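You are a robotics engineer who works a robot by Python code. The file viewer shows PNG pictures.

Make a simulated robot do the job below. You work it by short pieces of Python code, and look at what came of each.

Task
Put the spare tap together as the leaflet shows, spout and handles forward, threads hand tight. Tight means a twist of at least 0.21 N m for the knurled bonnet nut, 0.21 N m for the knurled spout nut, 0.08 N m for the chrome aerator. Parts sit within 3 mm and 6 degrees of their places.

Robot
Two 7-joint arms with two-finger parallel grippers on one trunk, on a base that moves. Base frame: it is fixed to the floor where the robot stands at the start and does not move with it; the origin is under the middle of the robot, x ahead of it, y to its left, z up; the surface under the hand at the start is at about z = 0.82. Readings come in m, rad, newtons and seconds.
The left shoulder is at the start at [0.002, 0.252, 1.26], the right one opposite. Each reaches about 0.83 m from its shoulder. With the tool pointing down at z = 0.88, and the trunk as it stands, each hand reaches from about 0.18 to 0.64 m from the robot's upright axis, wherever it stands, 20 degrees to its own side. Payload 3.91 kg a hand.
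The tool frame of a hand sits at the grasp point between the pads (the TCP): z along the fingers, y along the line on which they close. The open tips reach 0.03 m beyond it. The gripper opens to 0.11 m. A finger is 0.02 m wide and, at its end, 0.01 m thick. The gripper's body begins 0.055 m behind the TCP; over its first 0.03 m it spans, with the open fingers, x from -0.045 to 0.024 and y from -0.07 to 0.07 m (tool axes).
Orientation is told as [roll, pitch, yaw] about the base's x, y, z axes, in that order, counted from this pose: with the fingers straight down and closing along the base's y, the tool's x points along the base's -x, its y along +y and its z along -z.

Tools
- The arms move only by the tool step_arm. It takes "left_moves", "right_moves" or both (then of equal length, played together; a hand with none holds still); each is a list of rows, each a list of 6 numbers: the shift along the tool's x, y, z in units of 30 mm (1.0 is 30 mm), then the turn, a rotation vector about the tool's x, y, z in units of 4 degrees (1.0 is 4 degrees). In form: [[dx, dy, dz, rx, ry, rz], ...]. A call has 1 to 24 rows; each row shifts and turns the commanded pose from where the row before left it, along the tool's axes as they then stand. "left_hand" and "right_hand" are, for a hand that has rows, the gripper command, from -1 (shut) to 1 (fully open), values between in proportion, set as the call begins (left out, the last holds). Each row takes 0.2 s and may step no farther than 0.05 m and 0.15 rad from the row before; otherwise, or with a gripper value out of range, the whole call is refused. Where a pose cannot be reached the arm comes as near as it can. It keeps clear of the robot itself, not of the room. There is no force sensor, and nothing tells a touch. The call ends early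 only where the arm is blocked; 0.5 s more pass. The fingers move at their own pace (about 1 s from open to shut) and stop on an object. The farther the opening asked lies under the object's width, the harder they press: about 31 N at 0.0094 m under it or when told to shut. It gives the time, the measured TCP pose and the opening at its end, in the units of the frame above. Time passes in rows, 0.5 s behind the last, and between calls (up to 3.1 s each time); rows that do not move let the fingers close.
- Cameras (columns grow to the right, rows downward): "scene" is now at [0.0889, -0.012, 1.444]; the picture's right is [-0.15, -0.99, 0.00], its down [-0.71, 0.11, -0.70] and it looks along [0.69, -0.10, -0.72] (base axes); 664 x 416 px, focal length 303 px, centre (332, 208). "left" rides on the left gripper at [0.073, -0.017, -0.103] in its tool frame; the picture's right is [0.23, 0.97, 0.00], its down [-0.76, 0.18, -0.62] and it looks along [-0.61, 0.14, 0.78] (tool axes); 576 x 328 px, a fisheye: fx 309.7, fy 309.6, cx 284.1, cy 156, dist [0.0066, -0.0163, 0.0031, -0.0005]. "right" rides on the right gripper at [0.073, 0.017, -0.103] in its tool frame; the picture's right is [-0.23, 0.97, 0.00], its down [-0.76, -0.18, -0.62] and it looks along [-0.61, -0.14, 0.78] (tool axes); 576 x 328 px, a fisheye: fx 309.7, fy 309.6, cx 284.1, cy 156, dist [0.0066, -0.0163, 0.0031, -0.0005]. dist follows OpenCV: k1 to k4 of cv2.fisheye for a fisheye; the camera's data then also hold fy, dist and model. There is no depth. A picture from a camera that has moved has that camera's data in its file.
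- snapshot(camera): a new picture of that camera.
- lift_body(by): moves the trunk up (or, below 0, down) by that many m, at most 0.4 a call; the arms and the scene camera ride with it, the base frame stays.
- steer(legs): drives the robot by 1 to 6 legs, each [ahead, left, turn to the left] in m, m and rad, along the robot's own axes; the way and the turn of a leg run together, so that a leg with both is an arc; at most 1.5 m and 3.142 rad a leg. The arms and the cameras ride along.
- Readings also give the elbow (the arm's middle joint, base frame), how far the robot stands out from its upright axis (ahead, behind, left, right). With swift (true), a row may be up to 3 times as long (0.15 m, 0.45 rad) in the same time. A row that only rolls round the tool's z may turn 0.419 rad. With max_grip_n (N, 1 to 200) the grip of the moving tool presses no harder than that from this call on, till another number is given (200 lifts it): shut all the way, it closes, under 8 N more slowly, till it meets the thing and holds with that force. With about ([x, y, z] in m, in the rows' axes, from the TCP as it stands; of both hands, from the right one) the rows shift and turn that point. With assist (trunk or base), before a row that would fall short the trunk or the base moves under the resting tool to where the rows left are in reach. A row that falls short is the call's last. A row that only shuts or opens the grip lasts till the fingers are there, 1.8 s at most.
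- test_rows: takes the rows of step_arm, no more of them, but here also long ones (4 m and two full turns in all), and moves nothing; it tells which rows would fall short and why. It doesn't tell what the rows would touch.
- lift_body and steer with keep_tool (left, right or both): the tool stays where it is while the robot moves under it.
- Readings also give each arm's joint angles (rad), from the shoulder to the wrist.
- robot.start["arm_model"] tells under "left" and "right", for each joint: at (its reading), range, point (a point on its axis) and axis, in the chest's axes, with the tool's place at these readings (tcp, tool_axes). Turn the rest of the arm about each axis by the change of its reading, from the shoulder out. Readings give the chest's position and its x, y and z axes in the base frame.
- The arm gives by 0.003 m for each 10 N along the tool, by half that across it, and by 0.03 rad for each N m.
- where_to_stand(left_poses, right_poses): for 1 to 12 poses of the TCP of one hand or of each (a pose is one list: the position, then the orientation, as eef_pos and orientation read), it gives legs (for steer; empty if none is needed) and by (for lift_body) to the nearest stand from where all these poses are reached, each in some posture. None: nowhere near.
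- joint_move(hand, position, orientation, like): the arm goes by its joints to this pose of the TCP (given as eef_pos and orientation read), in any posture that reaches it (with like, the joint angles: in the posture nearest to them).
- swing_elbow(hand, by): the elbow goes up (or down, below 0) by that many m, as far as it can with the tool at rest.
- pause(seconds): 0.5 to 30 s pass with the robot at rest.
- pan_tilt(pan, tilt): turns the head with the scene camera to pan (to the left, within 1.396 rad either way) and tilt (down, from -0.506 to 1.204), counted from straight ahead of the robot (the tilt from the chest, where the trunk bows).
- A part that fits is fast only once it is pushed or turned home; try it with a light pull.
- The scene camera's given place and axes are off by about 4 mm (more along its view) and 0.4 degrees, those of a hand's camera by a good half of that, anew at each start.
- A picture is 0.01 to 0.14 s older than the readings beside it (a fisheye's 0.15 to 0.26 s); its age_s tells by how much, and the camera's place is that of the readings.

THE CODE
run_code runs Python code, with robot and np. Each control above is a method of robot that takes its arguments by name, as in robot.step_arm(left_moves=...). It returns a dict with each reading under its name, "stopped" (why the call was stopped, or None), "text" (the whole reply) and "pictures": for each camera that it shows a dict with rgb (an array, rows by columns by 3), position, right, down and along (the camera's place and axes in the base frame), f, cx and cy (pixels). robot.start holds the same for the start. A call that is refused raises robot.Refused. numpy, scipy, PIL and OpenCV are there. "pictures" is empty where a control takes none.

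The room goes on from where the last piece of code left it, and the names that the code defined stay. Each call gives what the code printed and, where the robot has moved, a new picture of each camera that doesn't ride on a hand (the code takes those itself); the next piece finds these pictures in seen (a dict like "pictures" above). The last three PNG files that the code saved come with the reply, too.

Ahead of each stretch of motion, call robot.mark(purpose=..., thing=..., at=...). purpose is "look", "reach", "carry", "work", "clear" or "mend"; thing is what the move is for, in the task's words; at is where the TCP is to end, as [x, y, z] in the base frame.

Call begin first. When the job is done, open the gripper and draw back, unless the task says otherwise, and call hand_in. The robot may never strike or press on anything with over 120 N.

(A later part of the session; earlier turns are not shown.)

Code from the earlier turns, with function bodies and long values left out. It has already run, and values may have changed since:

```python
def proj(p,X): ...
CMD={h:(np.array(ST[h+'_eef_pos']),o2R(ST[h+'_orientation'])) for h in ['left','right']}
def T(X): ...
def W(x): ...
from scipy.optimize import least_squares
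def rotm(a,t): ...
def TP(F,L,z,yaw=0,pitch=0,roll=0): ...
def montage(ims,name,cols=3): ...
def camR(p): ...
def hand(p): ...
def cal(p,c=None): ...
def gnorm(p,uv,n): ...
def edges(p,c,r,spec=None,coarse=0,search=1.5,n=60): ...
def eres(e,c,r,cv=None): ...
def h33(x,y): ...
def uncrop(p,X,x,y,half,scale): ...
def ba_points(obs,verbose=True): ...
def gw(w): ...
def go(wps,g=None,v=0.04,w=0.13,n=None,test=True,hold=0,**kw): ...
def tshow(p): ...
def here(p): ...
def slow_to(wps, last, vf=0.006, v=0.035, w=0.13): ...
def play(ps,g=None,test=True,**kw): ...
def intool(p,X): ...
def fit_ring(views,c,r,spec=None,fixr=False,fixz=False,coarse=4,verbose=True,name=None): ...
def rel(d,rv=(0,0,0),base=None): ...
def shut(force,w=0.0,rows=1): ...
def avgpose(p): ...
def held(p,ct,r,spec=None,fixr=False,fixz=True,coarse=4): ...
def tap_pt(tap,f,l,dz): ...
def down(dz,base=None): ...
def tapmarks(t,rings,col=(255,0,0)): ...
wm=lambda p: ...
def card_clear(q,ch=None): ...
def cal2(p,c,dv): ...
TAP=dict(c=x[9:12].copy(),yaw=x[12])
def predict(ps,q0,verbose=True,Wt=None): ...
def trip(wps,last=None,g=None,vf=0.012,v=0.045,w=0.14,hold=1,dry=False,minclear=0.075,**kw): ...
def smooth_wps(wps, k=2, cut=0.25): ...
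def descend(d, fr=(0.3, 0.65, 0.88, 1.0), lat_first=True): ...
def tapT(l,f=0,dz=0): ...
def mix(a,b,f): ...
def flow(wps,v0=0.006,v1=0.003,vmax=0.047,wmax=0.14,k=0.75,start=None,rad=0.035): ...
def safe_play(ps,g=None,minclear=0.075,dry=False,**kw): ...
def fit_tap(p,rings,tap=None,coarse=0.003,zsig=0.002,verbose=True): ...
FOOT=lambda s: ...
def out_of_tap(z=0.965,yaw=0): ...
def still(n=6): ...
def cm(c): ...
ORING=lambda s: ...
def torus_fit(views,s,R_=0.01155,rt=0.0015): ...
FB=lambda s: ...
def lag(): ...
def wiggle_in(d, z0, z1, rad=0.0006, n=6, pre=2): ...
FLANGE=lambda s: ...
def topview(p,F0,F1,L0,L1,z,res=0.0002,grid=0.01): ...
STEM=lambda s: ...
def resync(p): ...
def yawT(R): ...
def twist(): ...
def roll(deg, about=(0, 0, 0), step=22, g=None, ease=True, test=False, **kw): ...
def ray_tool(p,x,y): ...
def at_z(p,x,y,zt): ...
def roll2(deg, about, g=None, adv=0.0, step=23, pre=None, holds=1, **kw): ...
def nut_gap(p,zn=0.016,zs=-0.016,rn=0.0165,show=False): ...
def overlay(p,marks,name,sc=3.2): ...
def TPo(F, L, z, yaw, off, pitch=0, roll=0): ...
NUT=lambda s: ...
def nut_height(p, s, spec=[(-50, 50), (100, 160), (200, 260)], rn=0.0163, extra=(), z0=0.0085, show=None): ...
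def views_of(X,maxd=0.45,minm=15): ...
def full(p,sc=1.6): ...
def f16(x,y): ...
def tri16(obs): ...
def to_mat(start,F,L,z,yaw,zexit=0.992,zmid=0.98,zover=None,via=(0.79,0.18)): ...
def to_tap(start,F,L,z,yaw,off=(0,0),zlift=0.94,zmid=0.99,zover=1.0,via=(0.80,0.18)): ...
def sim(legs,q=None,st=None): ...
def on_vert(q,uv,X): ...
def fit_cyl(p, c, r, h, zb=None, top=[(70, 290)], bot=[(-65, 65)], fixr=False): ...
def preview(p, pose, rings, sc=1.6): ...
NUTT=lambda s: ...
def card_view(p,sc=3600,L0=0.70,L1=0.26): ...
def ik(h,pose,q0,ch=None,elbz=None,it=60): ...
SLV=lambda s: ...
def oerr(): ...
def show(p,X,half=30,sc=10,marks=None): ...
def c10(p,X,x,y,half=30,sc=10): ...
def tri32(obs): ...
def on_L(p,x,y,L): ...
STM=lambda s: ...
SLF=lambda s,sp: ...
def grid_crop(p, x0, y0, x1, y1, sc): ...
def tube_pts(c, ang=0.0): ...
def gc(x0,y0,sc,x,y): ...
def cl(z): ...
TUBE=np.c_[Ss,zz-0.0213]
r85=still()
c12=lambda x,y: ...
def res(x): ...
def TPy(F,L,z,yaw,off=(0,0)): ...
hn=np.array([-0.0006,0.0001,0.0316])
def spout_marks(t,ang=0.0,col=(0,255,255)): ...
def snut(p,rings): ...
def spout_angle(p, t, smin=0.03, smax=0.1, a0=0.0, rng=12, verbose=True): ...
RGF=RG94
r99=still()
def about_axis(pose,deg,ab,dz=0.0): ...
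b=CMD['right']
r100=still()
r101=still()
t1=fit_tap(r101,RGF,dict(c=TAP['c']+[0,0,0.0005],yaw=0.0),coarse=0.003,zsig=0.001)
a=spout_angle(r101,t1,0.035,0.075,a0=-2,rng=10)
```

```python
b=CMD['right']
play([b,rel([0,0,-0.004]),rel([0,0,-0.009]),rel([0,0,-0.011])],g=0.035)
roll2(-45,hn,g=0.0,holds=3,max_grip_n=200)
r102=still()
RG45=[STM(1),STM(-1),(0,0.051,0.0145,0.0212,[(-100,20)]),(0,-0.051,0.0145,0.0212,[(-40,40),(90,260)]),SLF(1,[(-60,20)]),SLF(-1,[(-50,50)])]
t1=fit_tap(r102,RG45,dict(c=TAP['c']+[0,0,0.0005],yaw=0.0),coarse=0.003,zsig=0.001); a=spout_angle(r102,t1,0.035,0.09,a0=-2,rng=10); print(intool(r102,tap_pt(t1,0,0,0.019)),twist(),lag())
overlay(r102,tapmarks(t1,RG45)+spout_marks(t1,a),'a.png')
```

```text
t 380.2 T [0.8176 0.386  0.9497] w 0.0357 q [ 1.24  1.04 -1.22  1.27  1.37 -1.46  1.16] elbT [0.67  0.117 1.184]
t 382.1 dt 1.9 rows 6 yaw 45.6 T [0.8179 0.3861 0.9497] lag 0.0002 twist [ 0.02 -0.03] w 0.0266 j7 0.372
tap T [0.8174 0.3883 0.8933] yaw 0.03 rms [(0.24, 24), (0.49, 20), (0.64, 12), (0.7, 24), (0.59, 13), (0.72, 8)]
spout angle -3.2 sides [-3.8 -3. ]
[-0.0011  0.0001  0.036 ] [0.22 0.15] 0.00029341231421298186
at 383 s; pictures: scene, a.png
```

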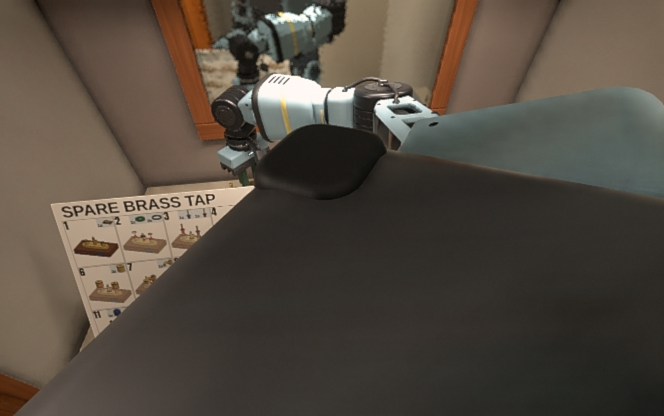

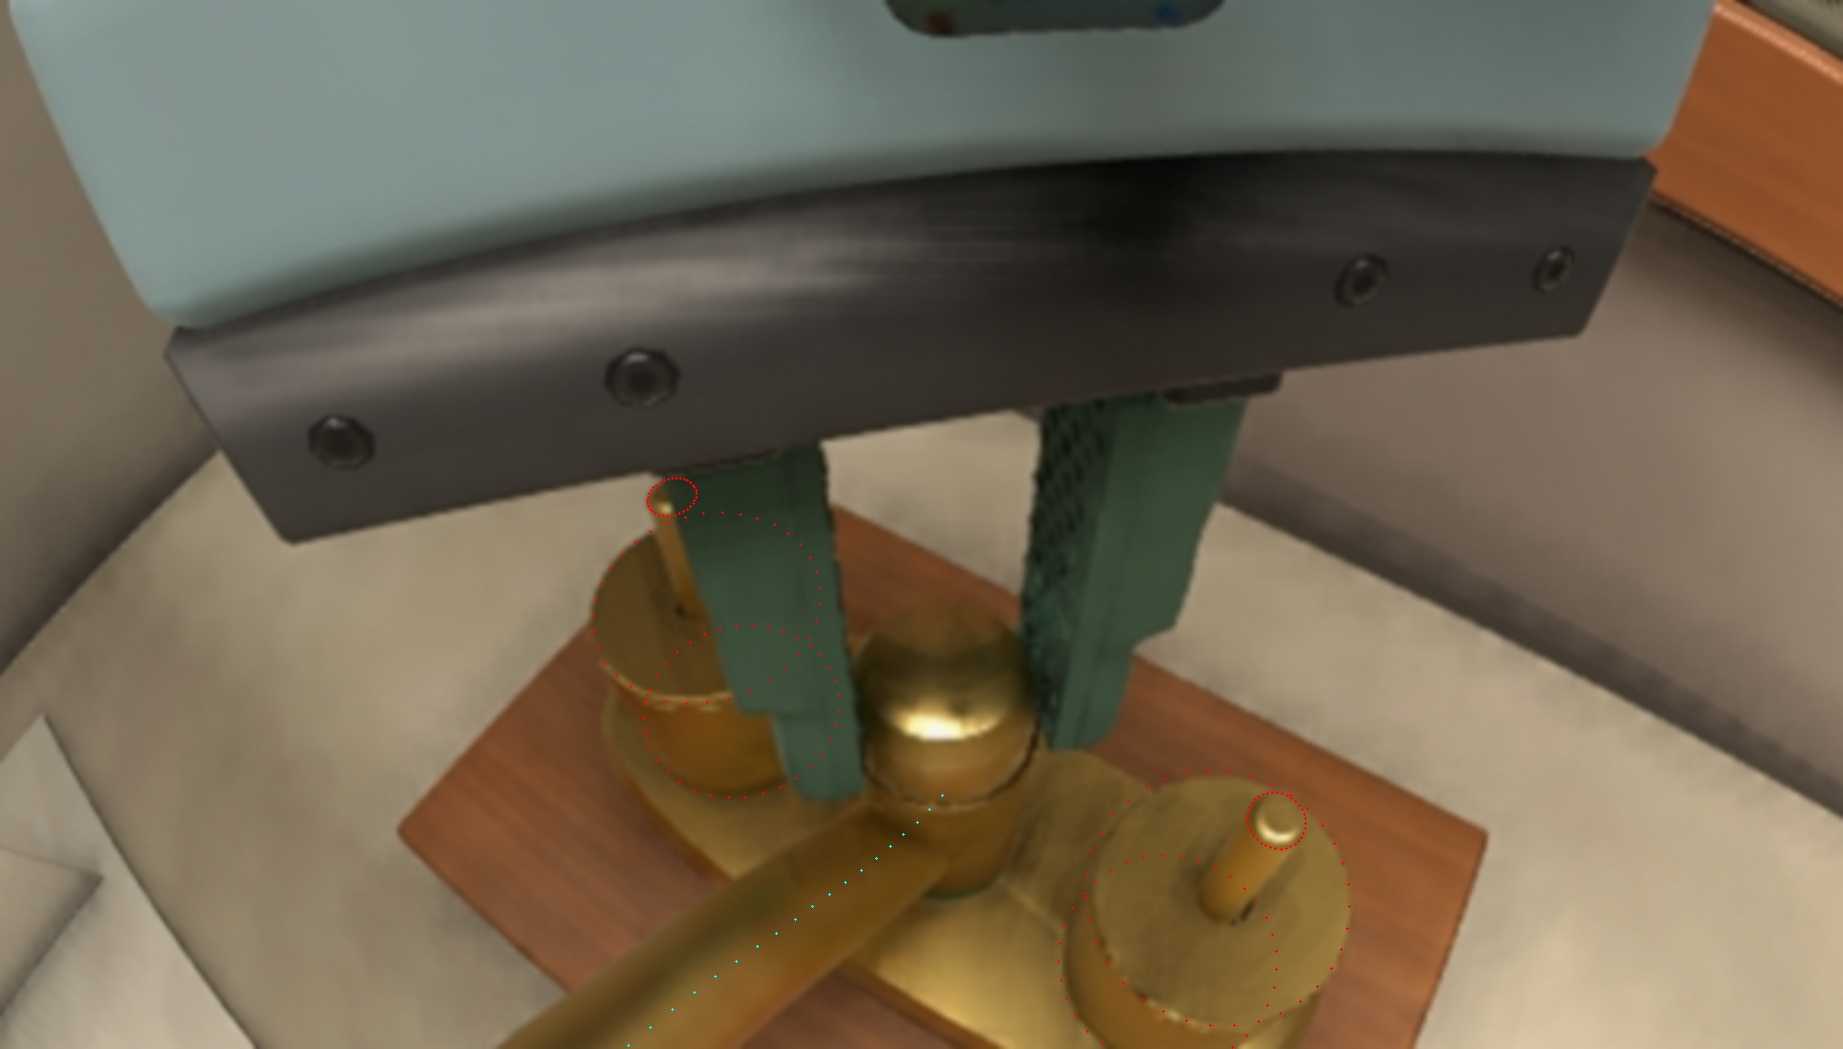

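```python
b=CMD['right']
roll2(48,hn,g=0.035,holds=2)
play([rel([0,0,0.004]),rel([0,0,0.009]),rel([0,0,0.011])])
r103=still()
t1=fit_tap(r103,RGF,dict(c=TAP['c']+[0,0,0.0005],yaw=0.0),coarse=0.003,zsig=0.001); a=spout_angle(r103,t1,0.035,0.075,a0=-3,rng=10); print(intool(r103,tap_pt(t1,0,0,0.019)),twist(),lag())
overlay(r103,tapmarks(t1,RGF)+spout_marks(t1,a),'a.png')
```

```text
t 384.2 dt 1.6 rows 6 yaw -2.4 T [0.8161 0.3868 0.9501] lag 0.0007 twist [-0.08 -0.11] w 0.0347 j7 1.211
t 385.1 T [0.8165 0.3869 0.9385] w 0.0347 q [ 1.22  1.02 -1.23  1.25  1.36 -1.43  1.2 ] elbT [0.666 0.124 1.178]
tap T [0.8174 0.3878 0.895 ] yaw 0.16 rms [(0.47, 23), (0.14, 28), (0.5, 22), (0.48, 20), (0.77, 16), (0.3, 8)]
spout angle -2.6 sides [-3.2 -2.4]
[-0.001   0.0006  0.0246] [0.05 0.07] 0.0008764742073921195
at 386 s; pictures: scene, a.png
```

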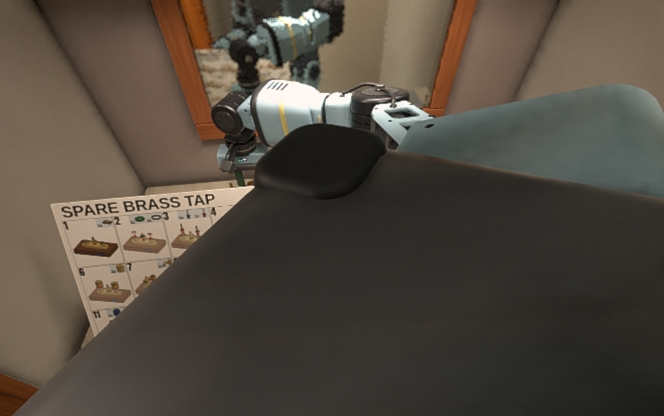

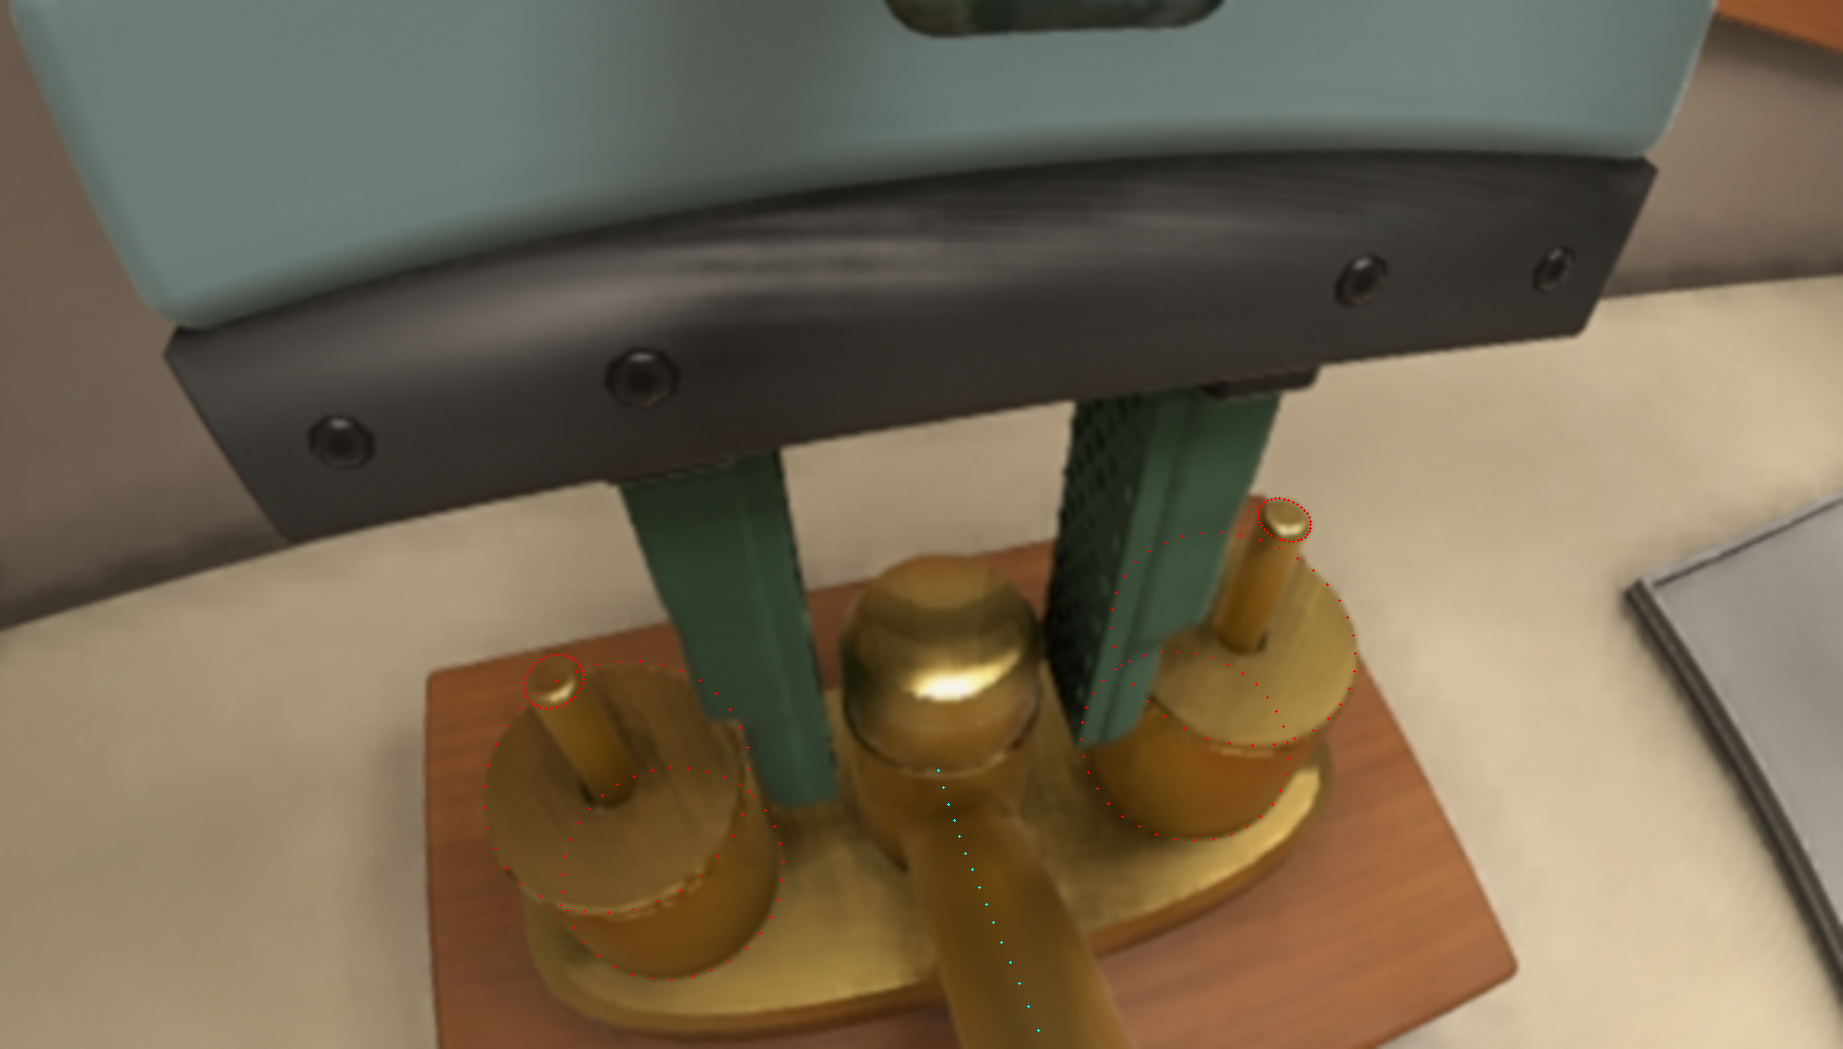

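```python
roll2(-5.0,[-0.001,0.0003,0.027],g=0.0,holds=3,max_grip_n=200)
r104=still()
t1=fit_tap(r104,RGF,dict(c=TAP['c']+[0,0,0.0005],yaw=0.0),coarse=0.003,zsig=0.001); a=spout_angle(r104,t1,0.035,0.075,a0=0,rng=10); print(intool(r104,tap_pt(t1,0,0,0.019)),twist(),lag())
overlay(r104,tapmarks(t1,RGF)+spout_marks(t1,a),'a.png')
```

```text
t 387.2 dt 1.6 rows 5 yaw 2.6 T [0.816  0.3868 0.9389] lag 0.0011 twist [-0.13 -0.18] w 0.0294 j7 1.126
tap T [0.8186 0.3882 0.8949] yaw 0.16 rms [(0.55, 18), (0.52, 28), (0.57, 21), (0.44, 17), (0.53, 17), (0.73, 10)]
spout angle -2.2 sides [-2.4 -1. ]
[-0.0015  0.0006  0.0245] [-0.03 -0.04] 0.001324746549212219
at 388 s; pictures: scene, a.png
```

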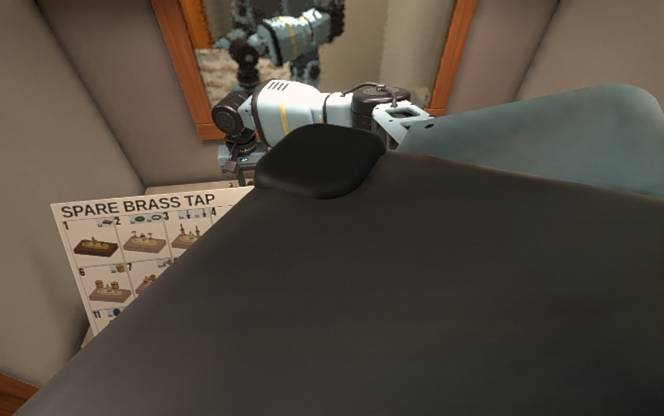

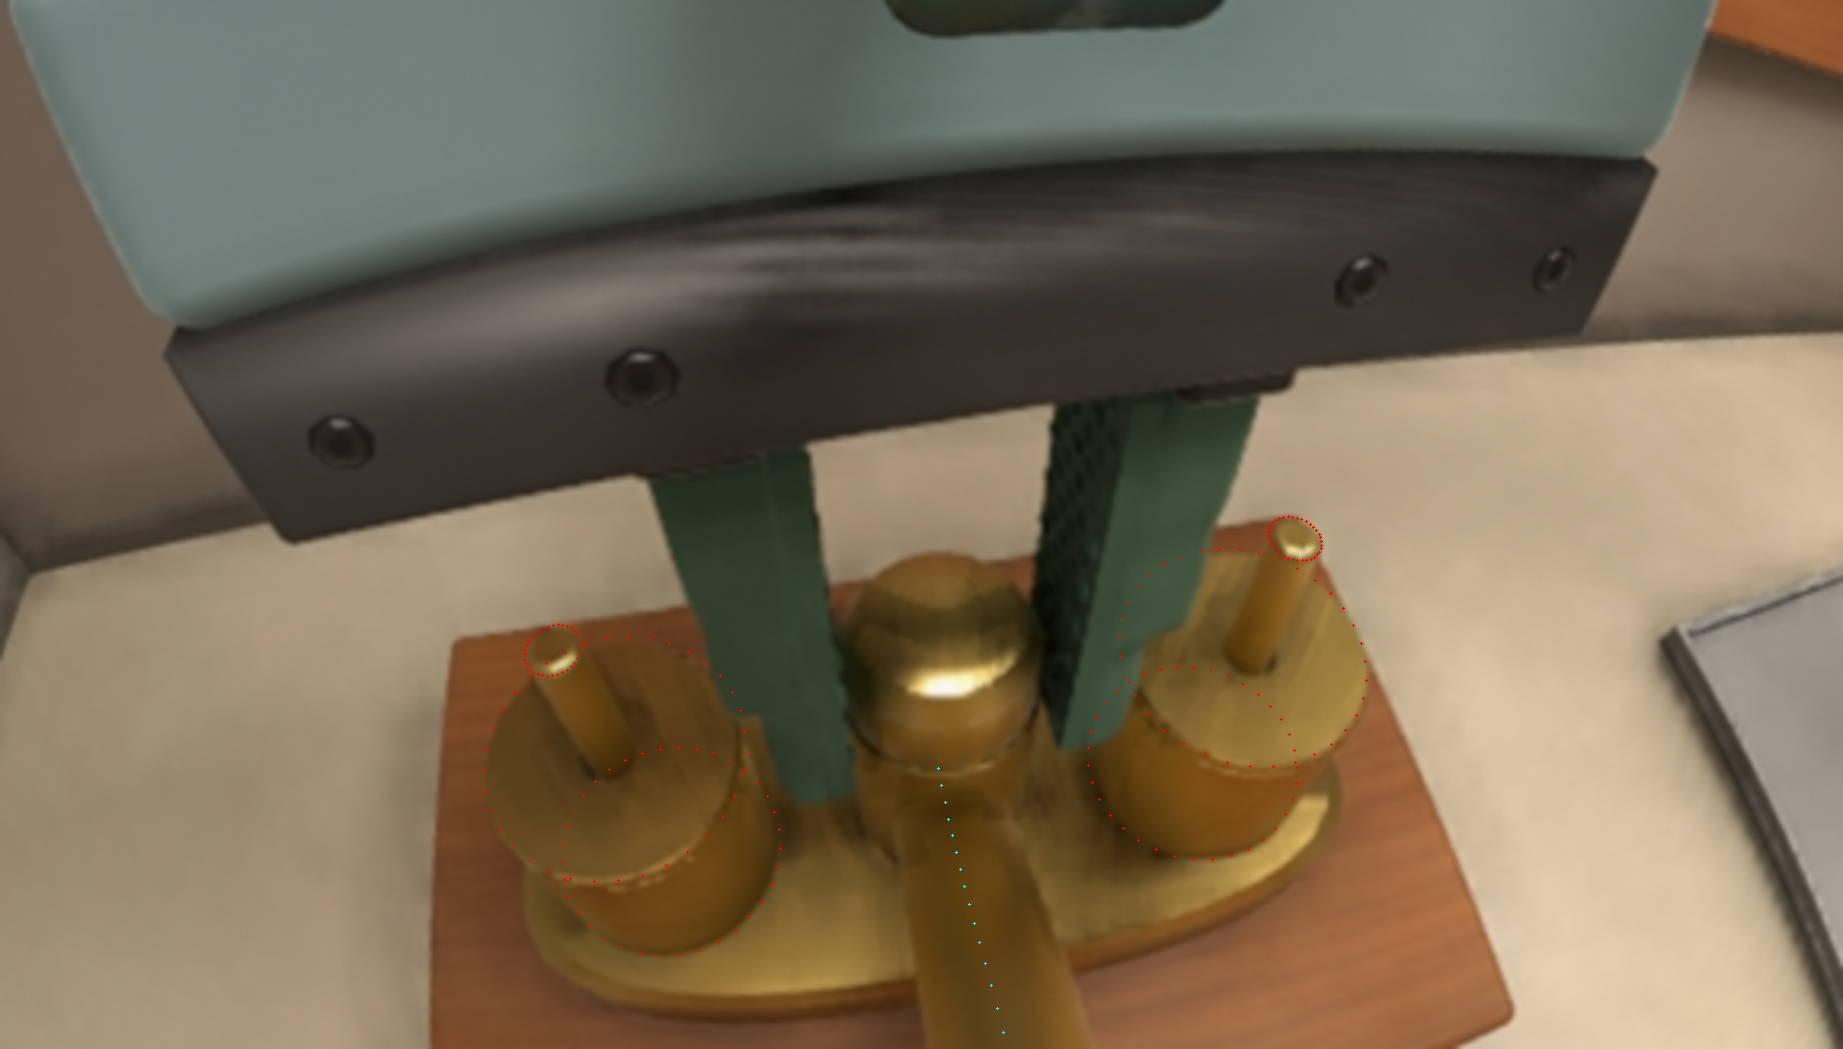

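```python
r=roll(-8,[-0.001,0.0003,0.027])
r105=still()
t1=fit_tap(r105,RGF,dict(c=TAP['c']+[0,0,0.0005],yaw=0.0),coarse=0.003,zsig=0.001); a=spout_angle(r105,t1,0.035,0.075,a0=2,rng=10); print(intool(r105,tap_pt(t1,0,0,0.019)),twist(),lag())
overlay(r105,tapmarks(t1,RGF)+spout_marks(t1,a),'a.png')
```

```text
t 388.3 yaw 10.6 z 0.9392 lag 0.0011 twist [ 0.02 -0.04] w 0.0291 j7 0.979
tap T [0.8164 0.3878 0.8949] yaw 0.1 rms [(0.81, 22), (0.41, 18), (0.58, 17), (0.24, 19), (0.6, 15), (0.77, 14)]
spout angle -2.2 sides [-2.6 -1.2]
[-0.002   0.0006  0.0246] [ 0.02 -0.01] 0.0011516494668338817
at 389 s; pictures: scene, a.png
```

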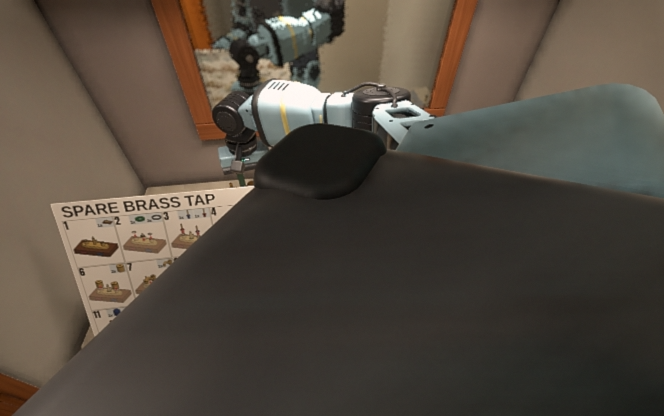

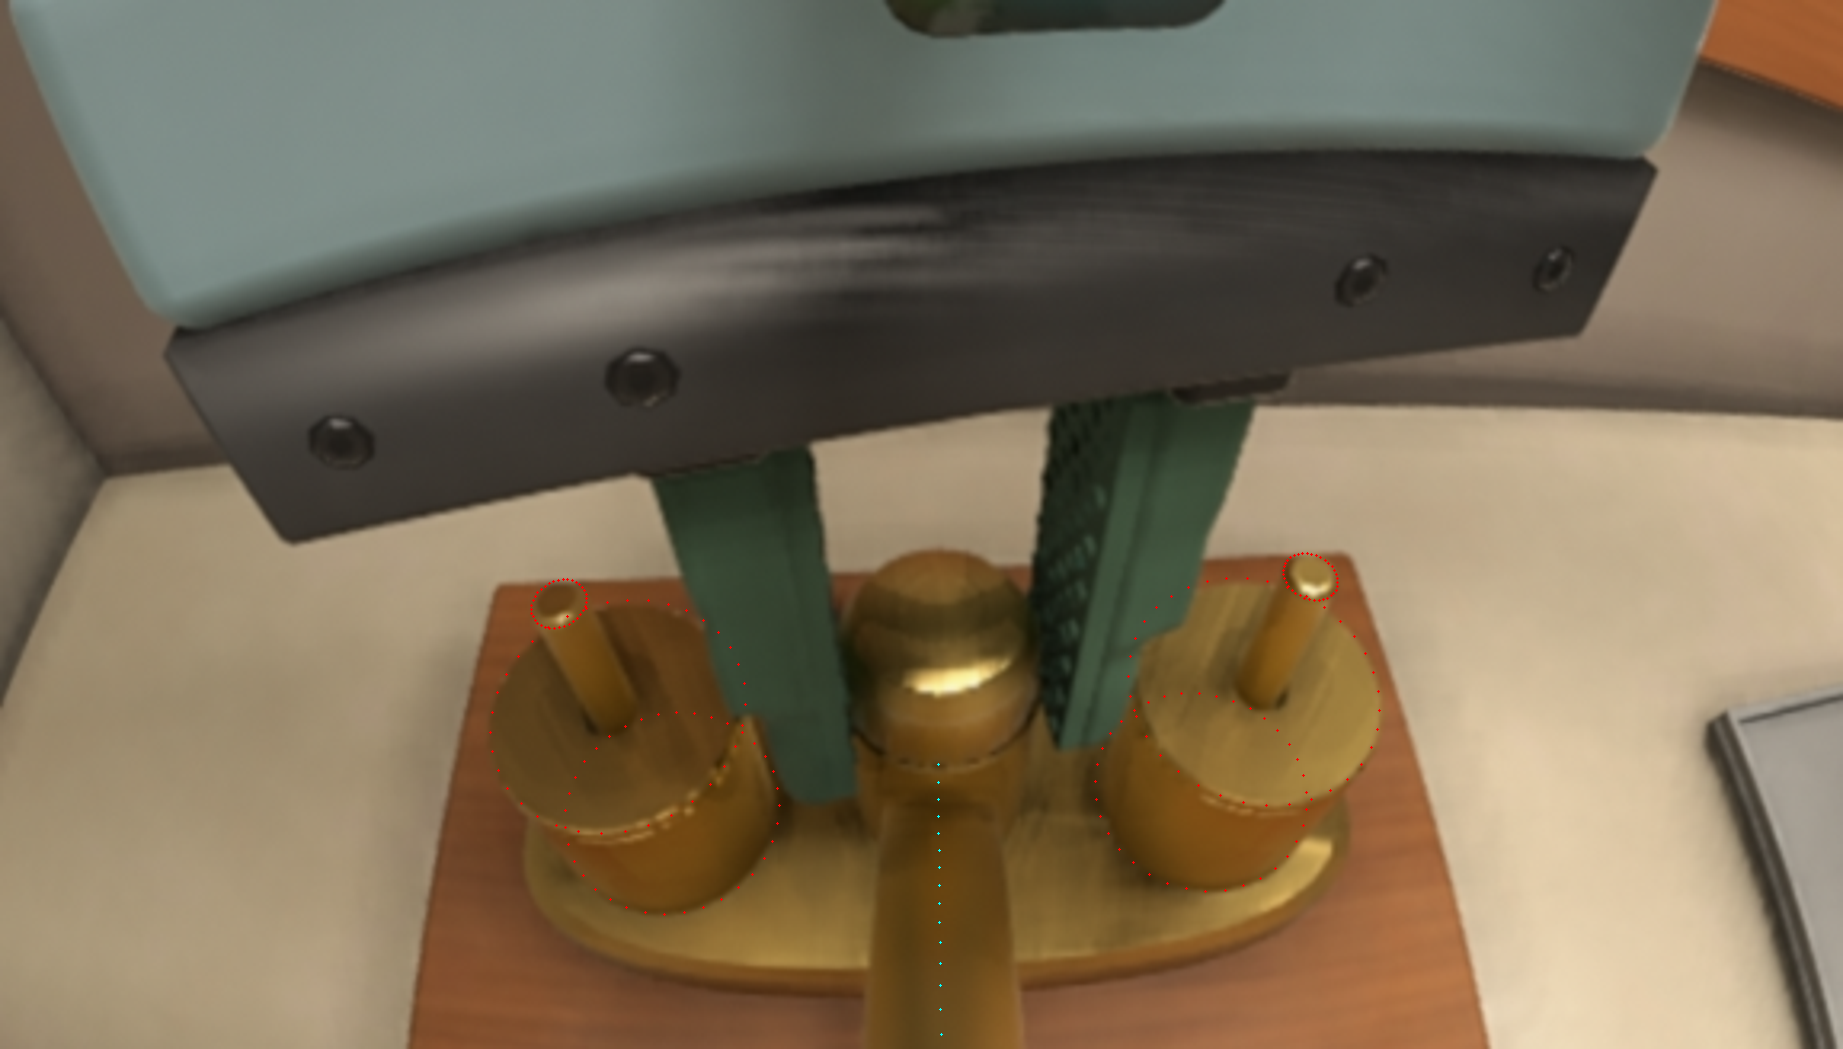

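```python
b=CMD['right']; c=T(b[0]); pc=T(tap_pt(t1,0,0,0)); off=c-T(hand(r105)[0]); print(c,pc,off)
def on_tube(s,ang,z,yaw=None):
    a=np.radians(ang); return TP(pc[0]+off[0]-s*np.cos(a),pc[1]+off[1]-0.0004-s*np.sin(a),z,ang if yaw is None else yaw)
z1=c[2]+0.003
ps=[b,TP(c[0],c[1],c[2]+0.004,5),on_tube(0.008,-2.2,z1+0.002,0),on_tube(0.026,-2.2,z1+0.002),on_tube(0.042,-2.2,z1),on_tube(0.05,-2.2,z1),on_tube(0.05,-2.2,z1)]
robot.mark(purpose='mend',thing='spout',at=[float(x) for x in ps[-1][0]])
safe_play(ps,g=0.0345)
r106=still(); t0=dict(c=W([0.8175,0.3878,0.8948]),yaw=np.radians(0.1))
a=spout_angle(r106,t0,0.065,0.10,a0=-2,rng=6)
overlay(r106,tapmarks(t0,RGF)+spout_marks(t0,a),'a.png'); print(intool(r106,tap_pt(t0,0,0,0.02)))
```

```text
[0.8176 0.3868 0.9378] [0.8164 0.3878 0.8949] [ 0.0031  0.     -0.0006]
end q [ 1.18  1.07 -1.23  1.47  1.35 -1.43  1.36] elb [0.667 0.102 1.179] min clear 0.099 at row 5 max j2 1.07 min margin [1.75 1.42 1.33 1.05 1.5  0.57 1.64] err 0.0
rows 7
t 390.6 T [0.7688 0.3899 0.9424] w 0.0348 q [ 1.2   1.08 -1.25  1.48  1.35 -1.43  1.38] elbT [0.668 0.101 1.185]
spout angle -1.6 sides [ 4.  -7.8]
[-0.0489  0.0003  0.0279]
at 391 s; pictures: scene, a.png
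```

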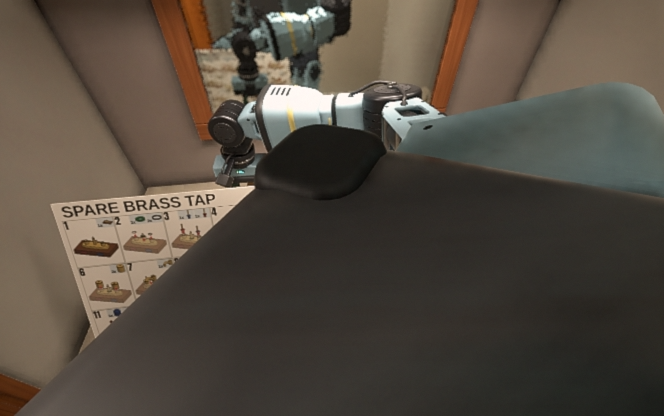

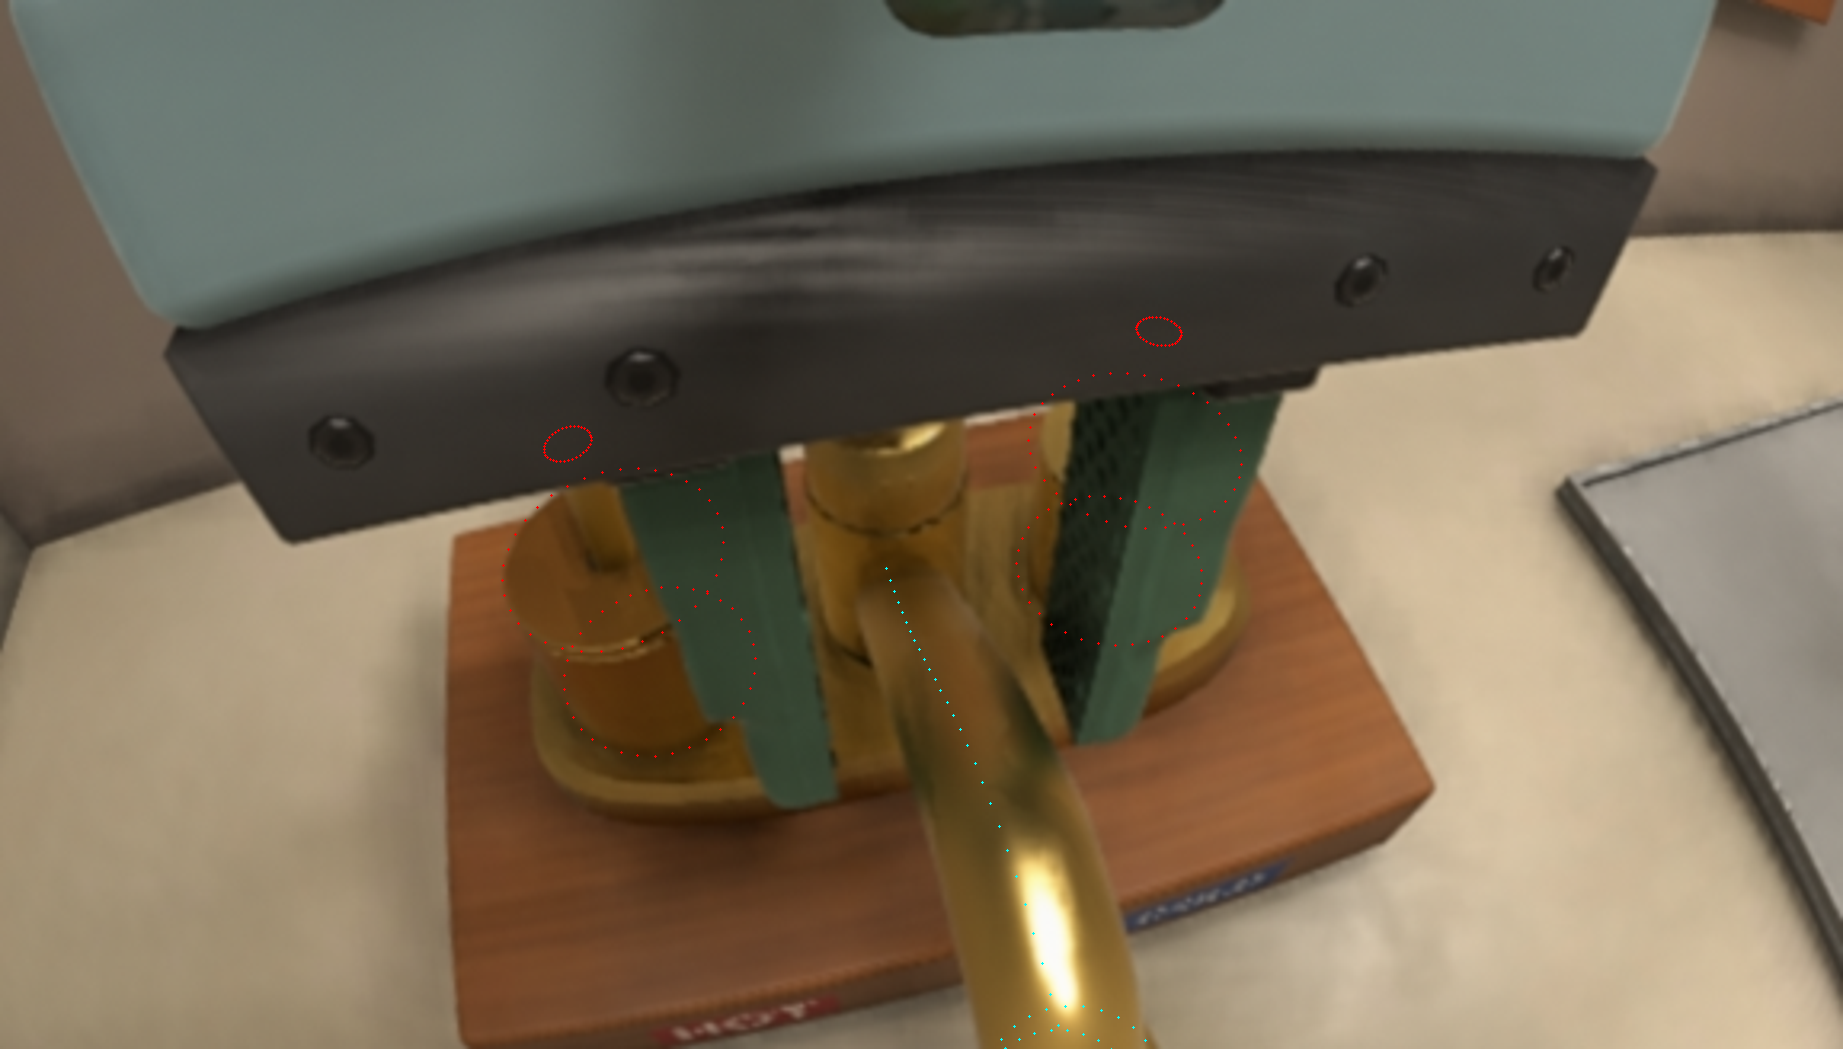

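```python
post_t=intool(r106,tap_pt(t0,0,0,0.02))
roll2(-4.5,post_t,g=0.0,holds=3,max_grip_n=12,step=2.3)
r107=still(); print(oerr())
a=spout_angle(r107,t0,0.065,0.10,a0=1,rng=4)
BC=[(np.array([W([f,l,0.851]) for f in (0.749,0.887) for l in (0.279,0.495)]),(255,255,0))]
overlay(r107,tapmarks(t0,RGF)+spout_marks(t0,a)+BC,'a.png'); print(intool(r107,tap_pt(t0,0,0,0.02)))
for p_ in (r106,r107):
    X=T(hand(p_)[0]); print(X,np.degrees(np.arctan2(0.3878-X[1],0.8175-X[0])))
```

```text
t 393.7 dt 2.6 rows 6 yaw 2.3 T [0.7703 0.3896 0.9431] lag 0.0025 twist [-0.35 -0.32] w 0.0183 j7 1.306
(array([ 0.    , -0.001 ,  0.0085]), array([ 0.0007, -0.002 ,  0.01  ]), array([-0.0019,  0.0014,  0.0024]), array([-0.0004,  0.0009,  0.0028]))
spout angle -0.2 sides [-0.4 -3. ]
[-0.0475 -0.0013  0.0272]
[0.7686 0.3893 0.9427] -1.7375350989836542
[0.7698 0.3875 0.9418] 0.3660385366644718
at 394 s; pictures: scene, a.png
```

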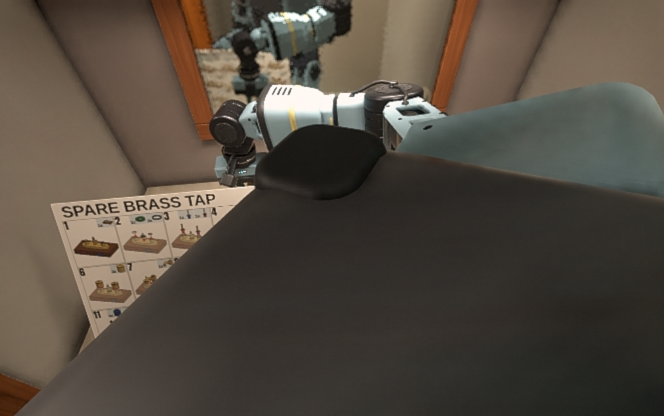

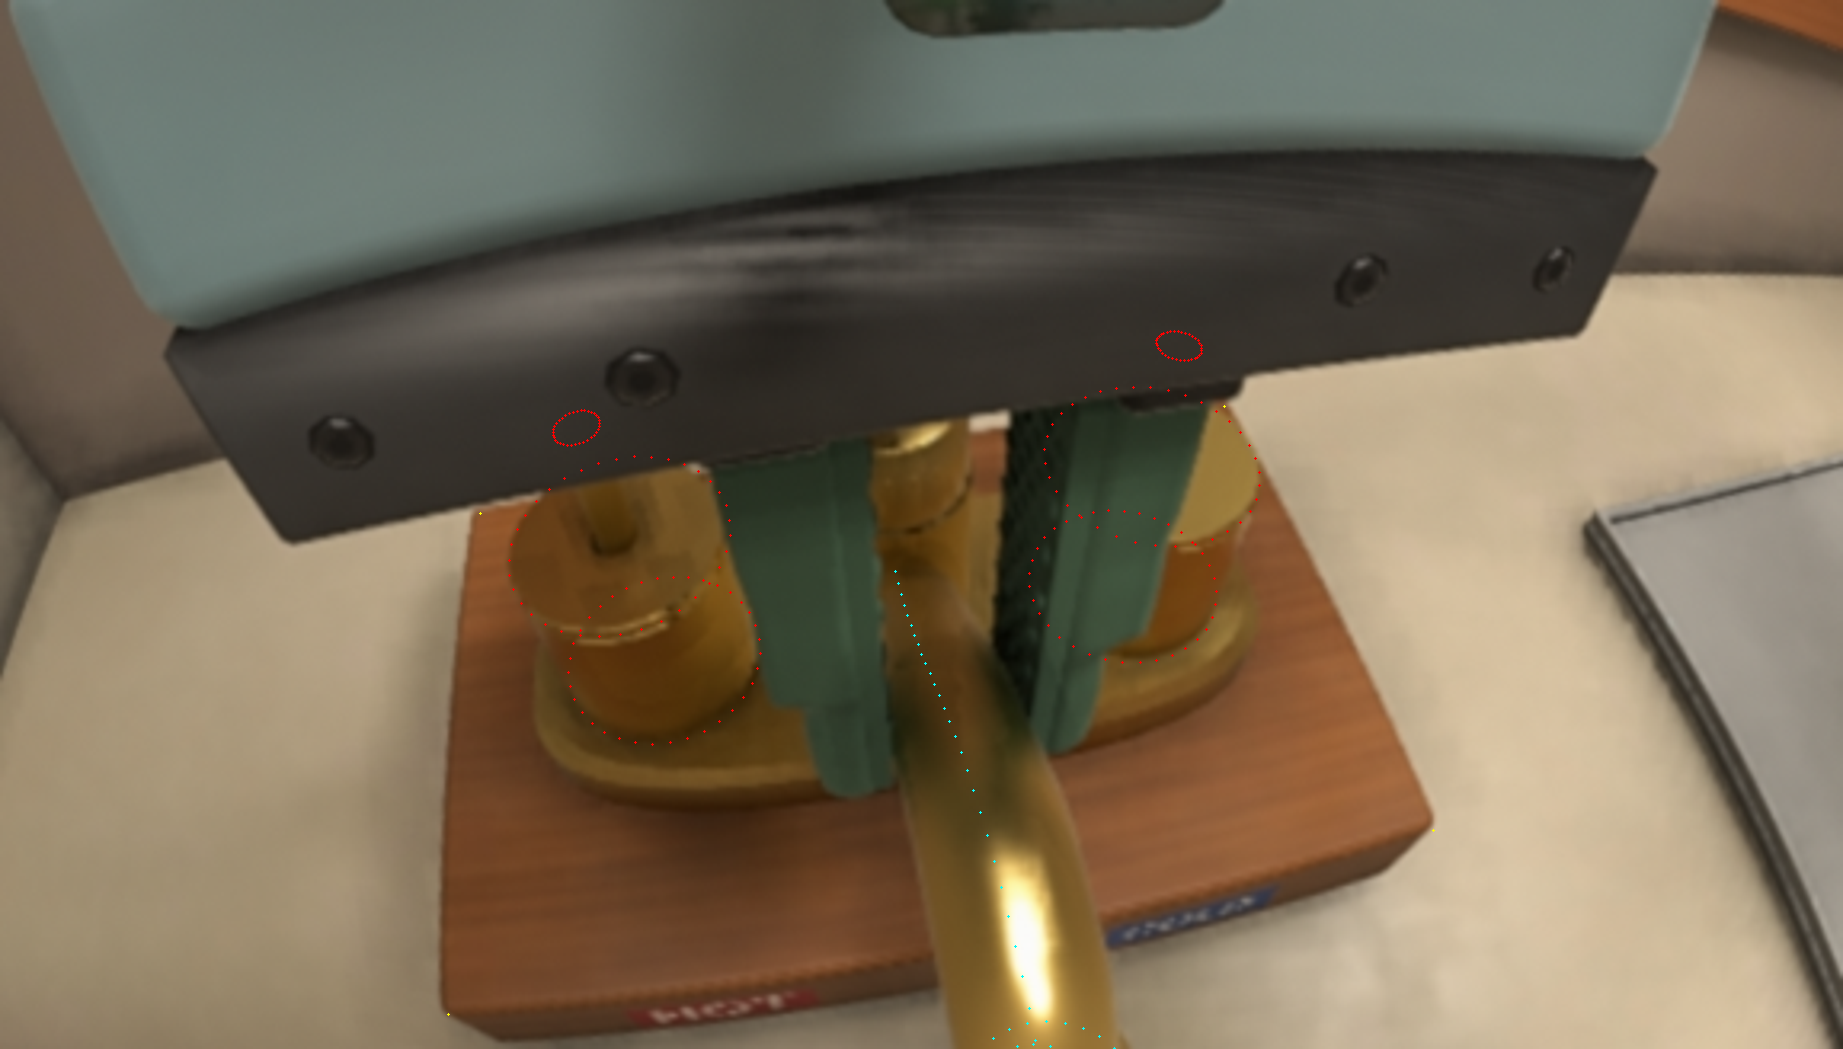

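```python
def line_edges(p,X,tg,search=3.0):
    q=cal(p); uv=proj(q,X); t=proj(q,X+tg*0.001)-uv; t/=np.linalg.norm(t,axis=1)[:,None]; N=np.c_[-t[:,1],t[:,0]]
    ok=(uv[:,0]>5)&(uv[:,0]<570)&(uv[:,1]>5)&(uv[:,1]<322); S=np.arange(-search,search+0.01,0.1)
    G=np.array([gnorm(p,uv+s*N,N) for s in S]); k=G.argmax(0); ok&=(k>0)&(k<len(S)-1)&(G.max(0)>2.5)
    return uv+S[k][:,None]*N,N,ok
def board_fit(p,segs,t0,rings=(),B=None,zfix=True,verbose=True):
    t=dict(t0); q=cal(p)
    for it in range(3):
        L_=[np.linspace(a,b,14) for a,b in segs]; P_=np.concatenate(L_); TG=np.concatenate([np.tile((np.array(b)-a)/np.linalg.norm(np.array(b)-a),(14,1)) for a,b in segs])
        w=lambda t,P:np.array([tap_pt(t,*x) for x in P])
        X=w(t,P_); tg=w(t,P_+TG)-X; E,N,ok=line_edges(p,X,tg,4 if it==0 else 2)
        ER=[edges(p,tap_pt(t,*g[:3]),g[3],g[4],0,search=2) for g in rings]
        def res(x):
            tt=dict(c=x[:3],yaw=x[3]); r_=((proj(q,w(tt,P_))-E)*N).sum(1)[ok]
            return np.r_[r_,np.concatenate([eres(e,tap_pt(tt,*g[:3]),g[3]) for e,g in zip(ER,rings)]) if rings else [],(x[2]-t0['c'][2])/(1e-5 if zfix else 0.003)]
        so=least_squares(res,np.r_[t['c'],t['yaw']],x_scale=0.001,loss='soft_l1',f_scale=0.3); t=dict(c=so.x[:3],yaw=so.x[3])
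    rr=((proj(q,w(t,P_))-E)*N).sum(1)
    if verbose: print('tap',np.round(T(t['c']),4),'yaw',round(np.degrees(t['yaw']),2),'line res',[round(float(np.median(rr[i*14:(i+1)*14][ok[i*14:(i+1)*14]])),2) for i in range(len(segs))])
    return t
bz=-0.0435; bf,bb,bl=-0.0690,0.0695,0.1085
SEG=[((-0.06,bl,bz),(0.055,bl,bz)),((-0.06,-bl,bz),(0.03,-bl,bz)),((bf,0.10,bz),(bf,0.03,bz)),((bf,-0.04,bz),(bf,-0.10,bz))]
RG6=[(0,0.051,0.0145,0.0212,[(-100,0)]),SLF(1,[(-60,10)])]
for p_ in (r106,r107):
    t_=board_fit(p_,SEG,t0,RG6); a=spout_angle(p_,t_,0.06,0.09,a0=-1,rng=3); print('   abs',round(a+np.degrees(t_['yaw']),2))
for p_ in (r103,r104,r105):
    t_=board_fit(p_,[((-0.06,bl,bz),(0.055,bl,bz)),((-0.04,-bl,bz),(0.0,-bl,bz))],t0,RGF); a=spout_angle(p_,t_,0.035,0.075,a0=-2,rng=3)
```

```text
numpy/_core/fromnumeric.py:3860: RuntimeWarning: Mean of empty slice.
  return _methods._mean(a, axis=axis, dtype=dtype,
numpy/_core/_methods.py:144: RuntimeWarning: invalid value encountered in scalar divide
  ret = ret.dtype.type(ret / rcount)
tap [0.8177 0.3882 0.8948] yaw 0.12 line res [0.19, nan, -0.09, 0.05]
spout angle -0.4 sides [-1.4 -3.6]
   abs -0.28
tap [0.819  0.3883 0.8948] yaw 0.42 line res [0.45, -2.09, 0.22, 0.07]
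spout angle -0.2 sides [-0.4  1. ]
   abs 0.22
tap [0.8175 0.3878 0.8948] yaw 0.24 line res [1.39, -1.81]
spout angle -2.8 sides [-3.2 -2.6]
tap [0.8186 0.3881 0.8948] yaw 0.28 line res [1.06, -1.58]
spout angle -2.4 sides [-2.6 -1.2]
tap [0.8165 0.3878 0.8948] yaw 0.14 line res [1.43, -1.62]
spout angle -2.4 sides [-2.6 -1.2]
at 394 s; pictures: none, as the robot has not moved
```

```python
def tube_mid(p,t,a0,ss,search=9,verbose=True):
    q=cal(p); o=np.array(q['position']); a=np.radians(a0); out=[]; ws=[]
    zf=lambda s:np.interp(s,TUBE[:,0],TUBE[:,1]); P=lambda s,l=0:tap_pt(t,-s*np.cos(a),-s*np.sin(a)+l,zf(s))
    for s in ss:
        C=P(s); tg=P(s+0.001)-P(s-0.001); n=np.cross(C-o,tg); n/=np.linalg.norm(n); lat=P(s,1.0)-C
        if n@lat<0: n=-n
        ds=np.arange(-0.0028,0.00281,0.00005); e=[]
        for sg in (1,-1):
            g=0
            for d_ in (-0.0015,0,0.0015):
                X=P(s+d_)+np.outer(sg*0.0088+ds,n); uv=proj(q,X); N=np.gradient(uv,axis=0); N/=np.linalg.norm(N,axis=1)[:,None]
                inside=(uv[:,1]>2).all(); g=g+gnorm(p,uv,N)
            e.append(sg*0.0088+ds[g.argmax()])
        if not inside: continue
        l=(e[0]+e[1])/2/(n@lat); out.append(np.degrees(np.arctan2(s*np.sin(a)-l,s))); ws.append((e[0]-e[1])/2)
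    if verbose: print('   angles',np.round(out,1),'radius',np.round(np.array(ws)*1000,1))
    return float(np.median(out))
SEG2=[((-0.06,bl-0.0008,bz),(0.055,bl-0.0008,bz)),((-0.06,-bl+0.001,bz),(0.0,-bl+0.001,bz)),((bf,0.10,bz),(bf,0.03,bz)),((bf,-0.04,bz),(bf,-0.10,bz))]
for nm,p_ in (('r106',r106),('r107',r107)):
    t_=board_fit(p_,SEG2,t0,RG6); print(nm,tube_mid(p_,t_,-1,np.arange(0.06,0.096,0.005)))
for nm,p_,a0 in (('r85',r85,0),('r101',r101,-4.6),('r103',r103,-2.6),('r105',r105,-2.2)):
    t_=board_fit(p_,SEG2[:2],t0,RGF); print(nm,tube_mid(p_,t_,a0,np.arange(0.035,0.07,0.005)))
```

```text
tap [0.8178 0.389  0.8948] yaw 0.14 line res [0.2, -1.06, -0.33, 0.08]
   angles [ 0.2  1.2  0.3  0.  -0.7 -2.1 -2.1 -0.6] radius [ 9.7  8.4  9.  10.1  9.3  7.6  7.6  9.7]
r106 -0.2787510139652005
tap [0.819  0.3893 0.8948] yaw 0.39 line res [0.33, nan, 0.09, 0.12]
   angles [-0.1  0.9  0.6  0.3  0.6 -0.9 -1.3 -1.3] radius [7.9 9.4 9.4 9.1 9.5 7.5 6.7 6.5]
r107 0.13317010944363222
tap [0.8183 0.3877 0.8948] yaw 0.19 line res [nan, nan]
   angles [0.8 0.6 0.1 0.6 1.8] radius [9.5 9.6 9.5 9.8 7.6]
r85 0.6220810890374046
tap [0.8172 0.3882 0.8948] yaw 0.11 line res [1.76, nan]
   angles [-3.6 -3.9 -4.  -4.6] radius [9.7 9.6 9.9 9.4]
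r101 -3.9765238431964374
tap [0.8175 0.3878 0.8948] yaw 0.21 line res [nan, nan]
   angles [-1.8 -2.4 -2.8 -2.9 -1. ] radius [9.6 9.7 9.6 9.5 7.5]
r103 -2.3792182197751948
tap [0.8166 0.3878 0.8948] yaw 0.09 line res [nan, nan]
   angles [-1.9 -2.  -2.  -1.3] radius [ 9.6  9.6 10.1  9.4]
r105 -1.9453303304438543
at 394 s; pictures: none, as the robot has not moved
```

```python
print([round(yawT(hand(p_)[1]),2) for p_ in (r106,r107)],[round(yawT(p_['tcp_read'][1]),2) for p_ in (r106,r107)])
roll2(-2.5,post_t,step=2.5)
r108=still(); print(oerr(),round(yawT(hand(r108)[1]),2),T(hand(r108)[0]))
t_=board_fit(r108,SEG2,t0,RG6); print(tube_mid(r108,t_,1,np.arange(0.06,0.096,0.005)))
montage([grid_crop(p_,230,120,390,328,4) for p_ in (r106,r107,r108)],'a.png',3)
```

```text
[np.float64(-2.23), np.float64(1.9)] [np.float64(-2.14), np.float64(1.81)]
t 394.9 dt 0.7 rows 2 yaw 4.8 T [0.7681 0.3856 0.9423] lag 0.0021 twist [-0.41 -0.41] w 0.0181 j7 1.265
(array([ 0.003 , -0.005 ,  0.0072]), array([ 0.0006, -0.0041,  0.0071]), array([-0.0006,  0.0017,  0.0007]), array([-0.001 ,  0.0021,  0.0028])) 4.32 [0.7689 0.3861 0.9421]
tap [0.8183 0.3893 0.8948] yaw 0.21 line res [0.46, nan, -0.52, 0.07]
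   angles [1.8 2.9 2.7 2.7 2.6 1.2 1.1 0.7] radius [8.2 9.5 9.4 9.4 9.4 7.4 7.4 6.5]
2.1828108358582456
at 395 s; pictures: scene, a.png
```

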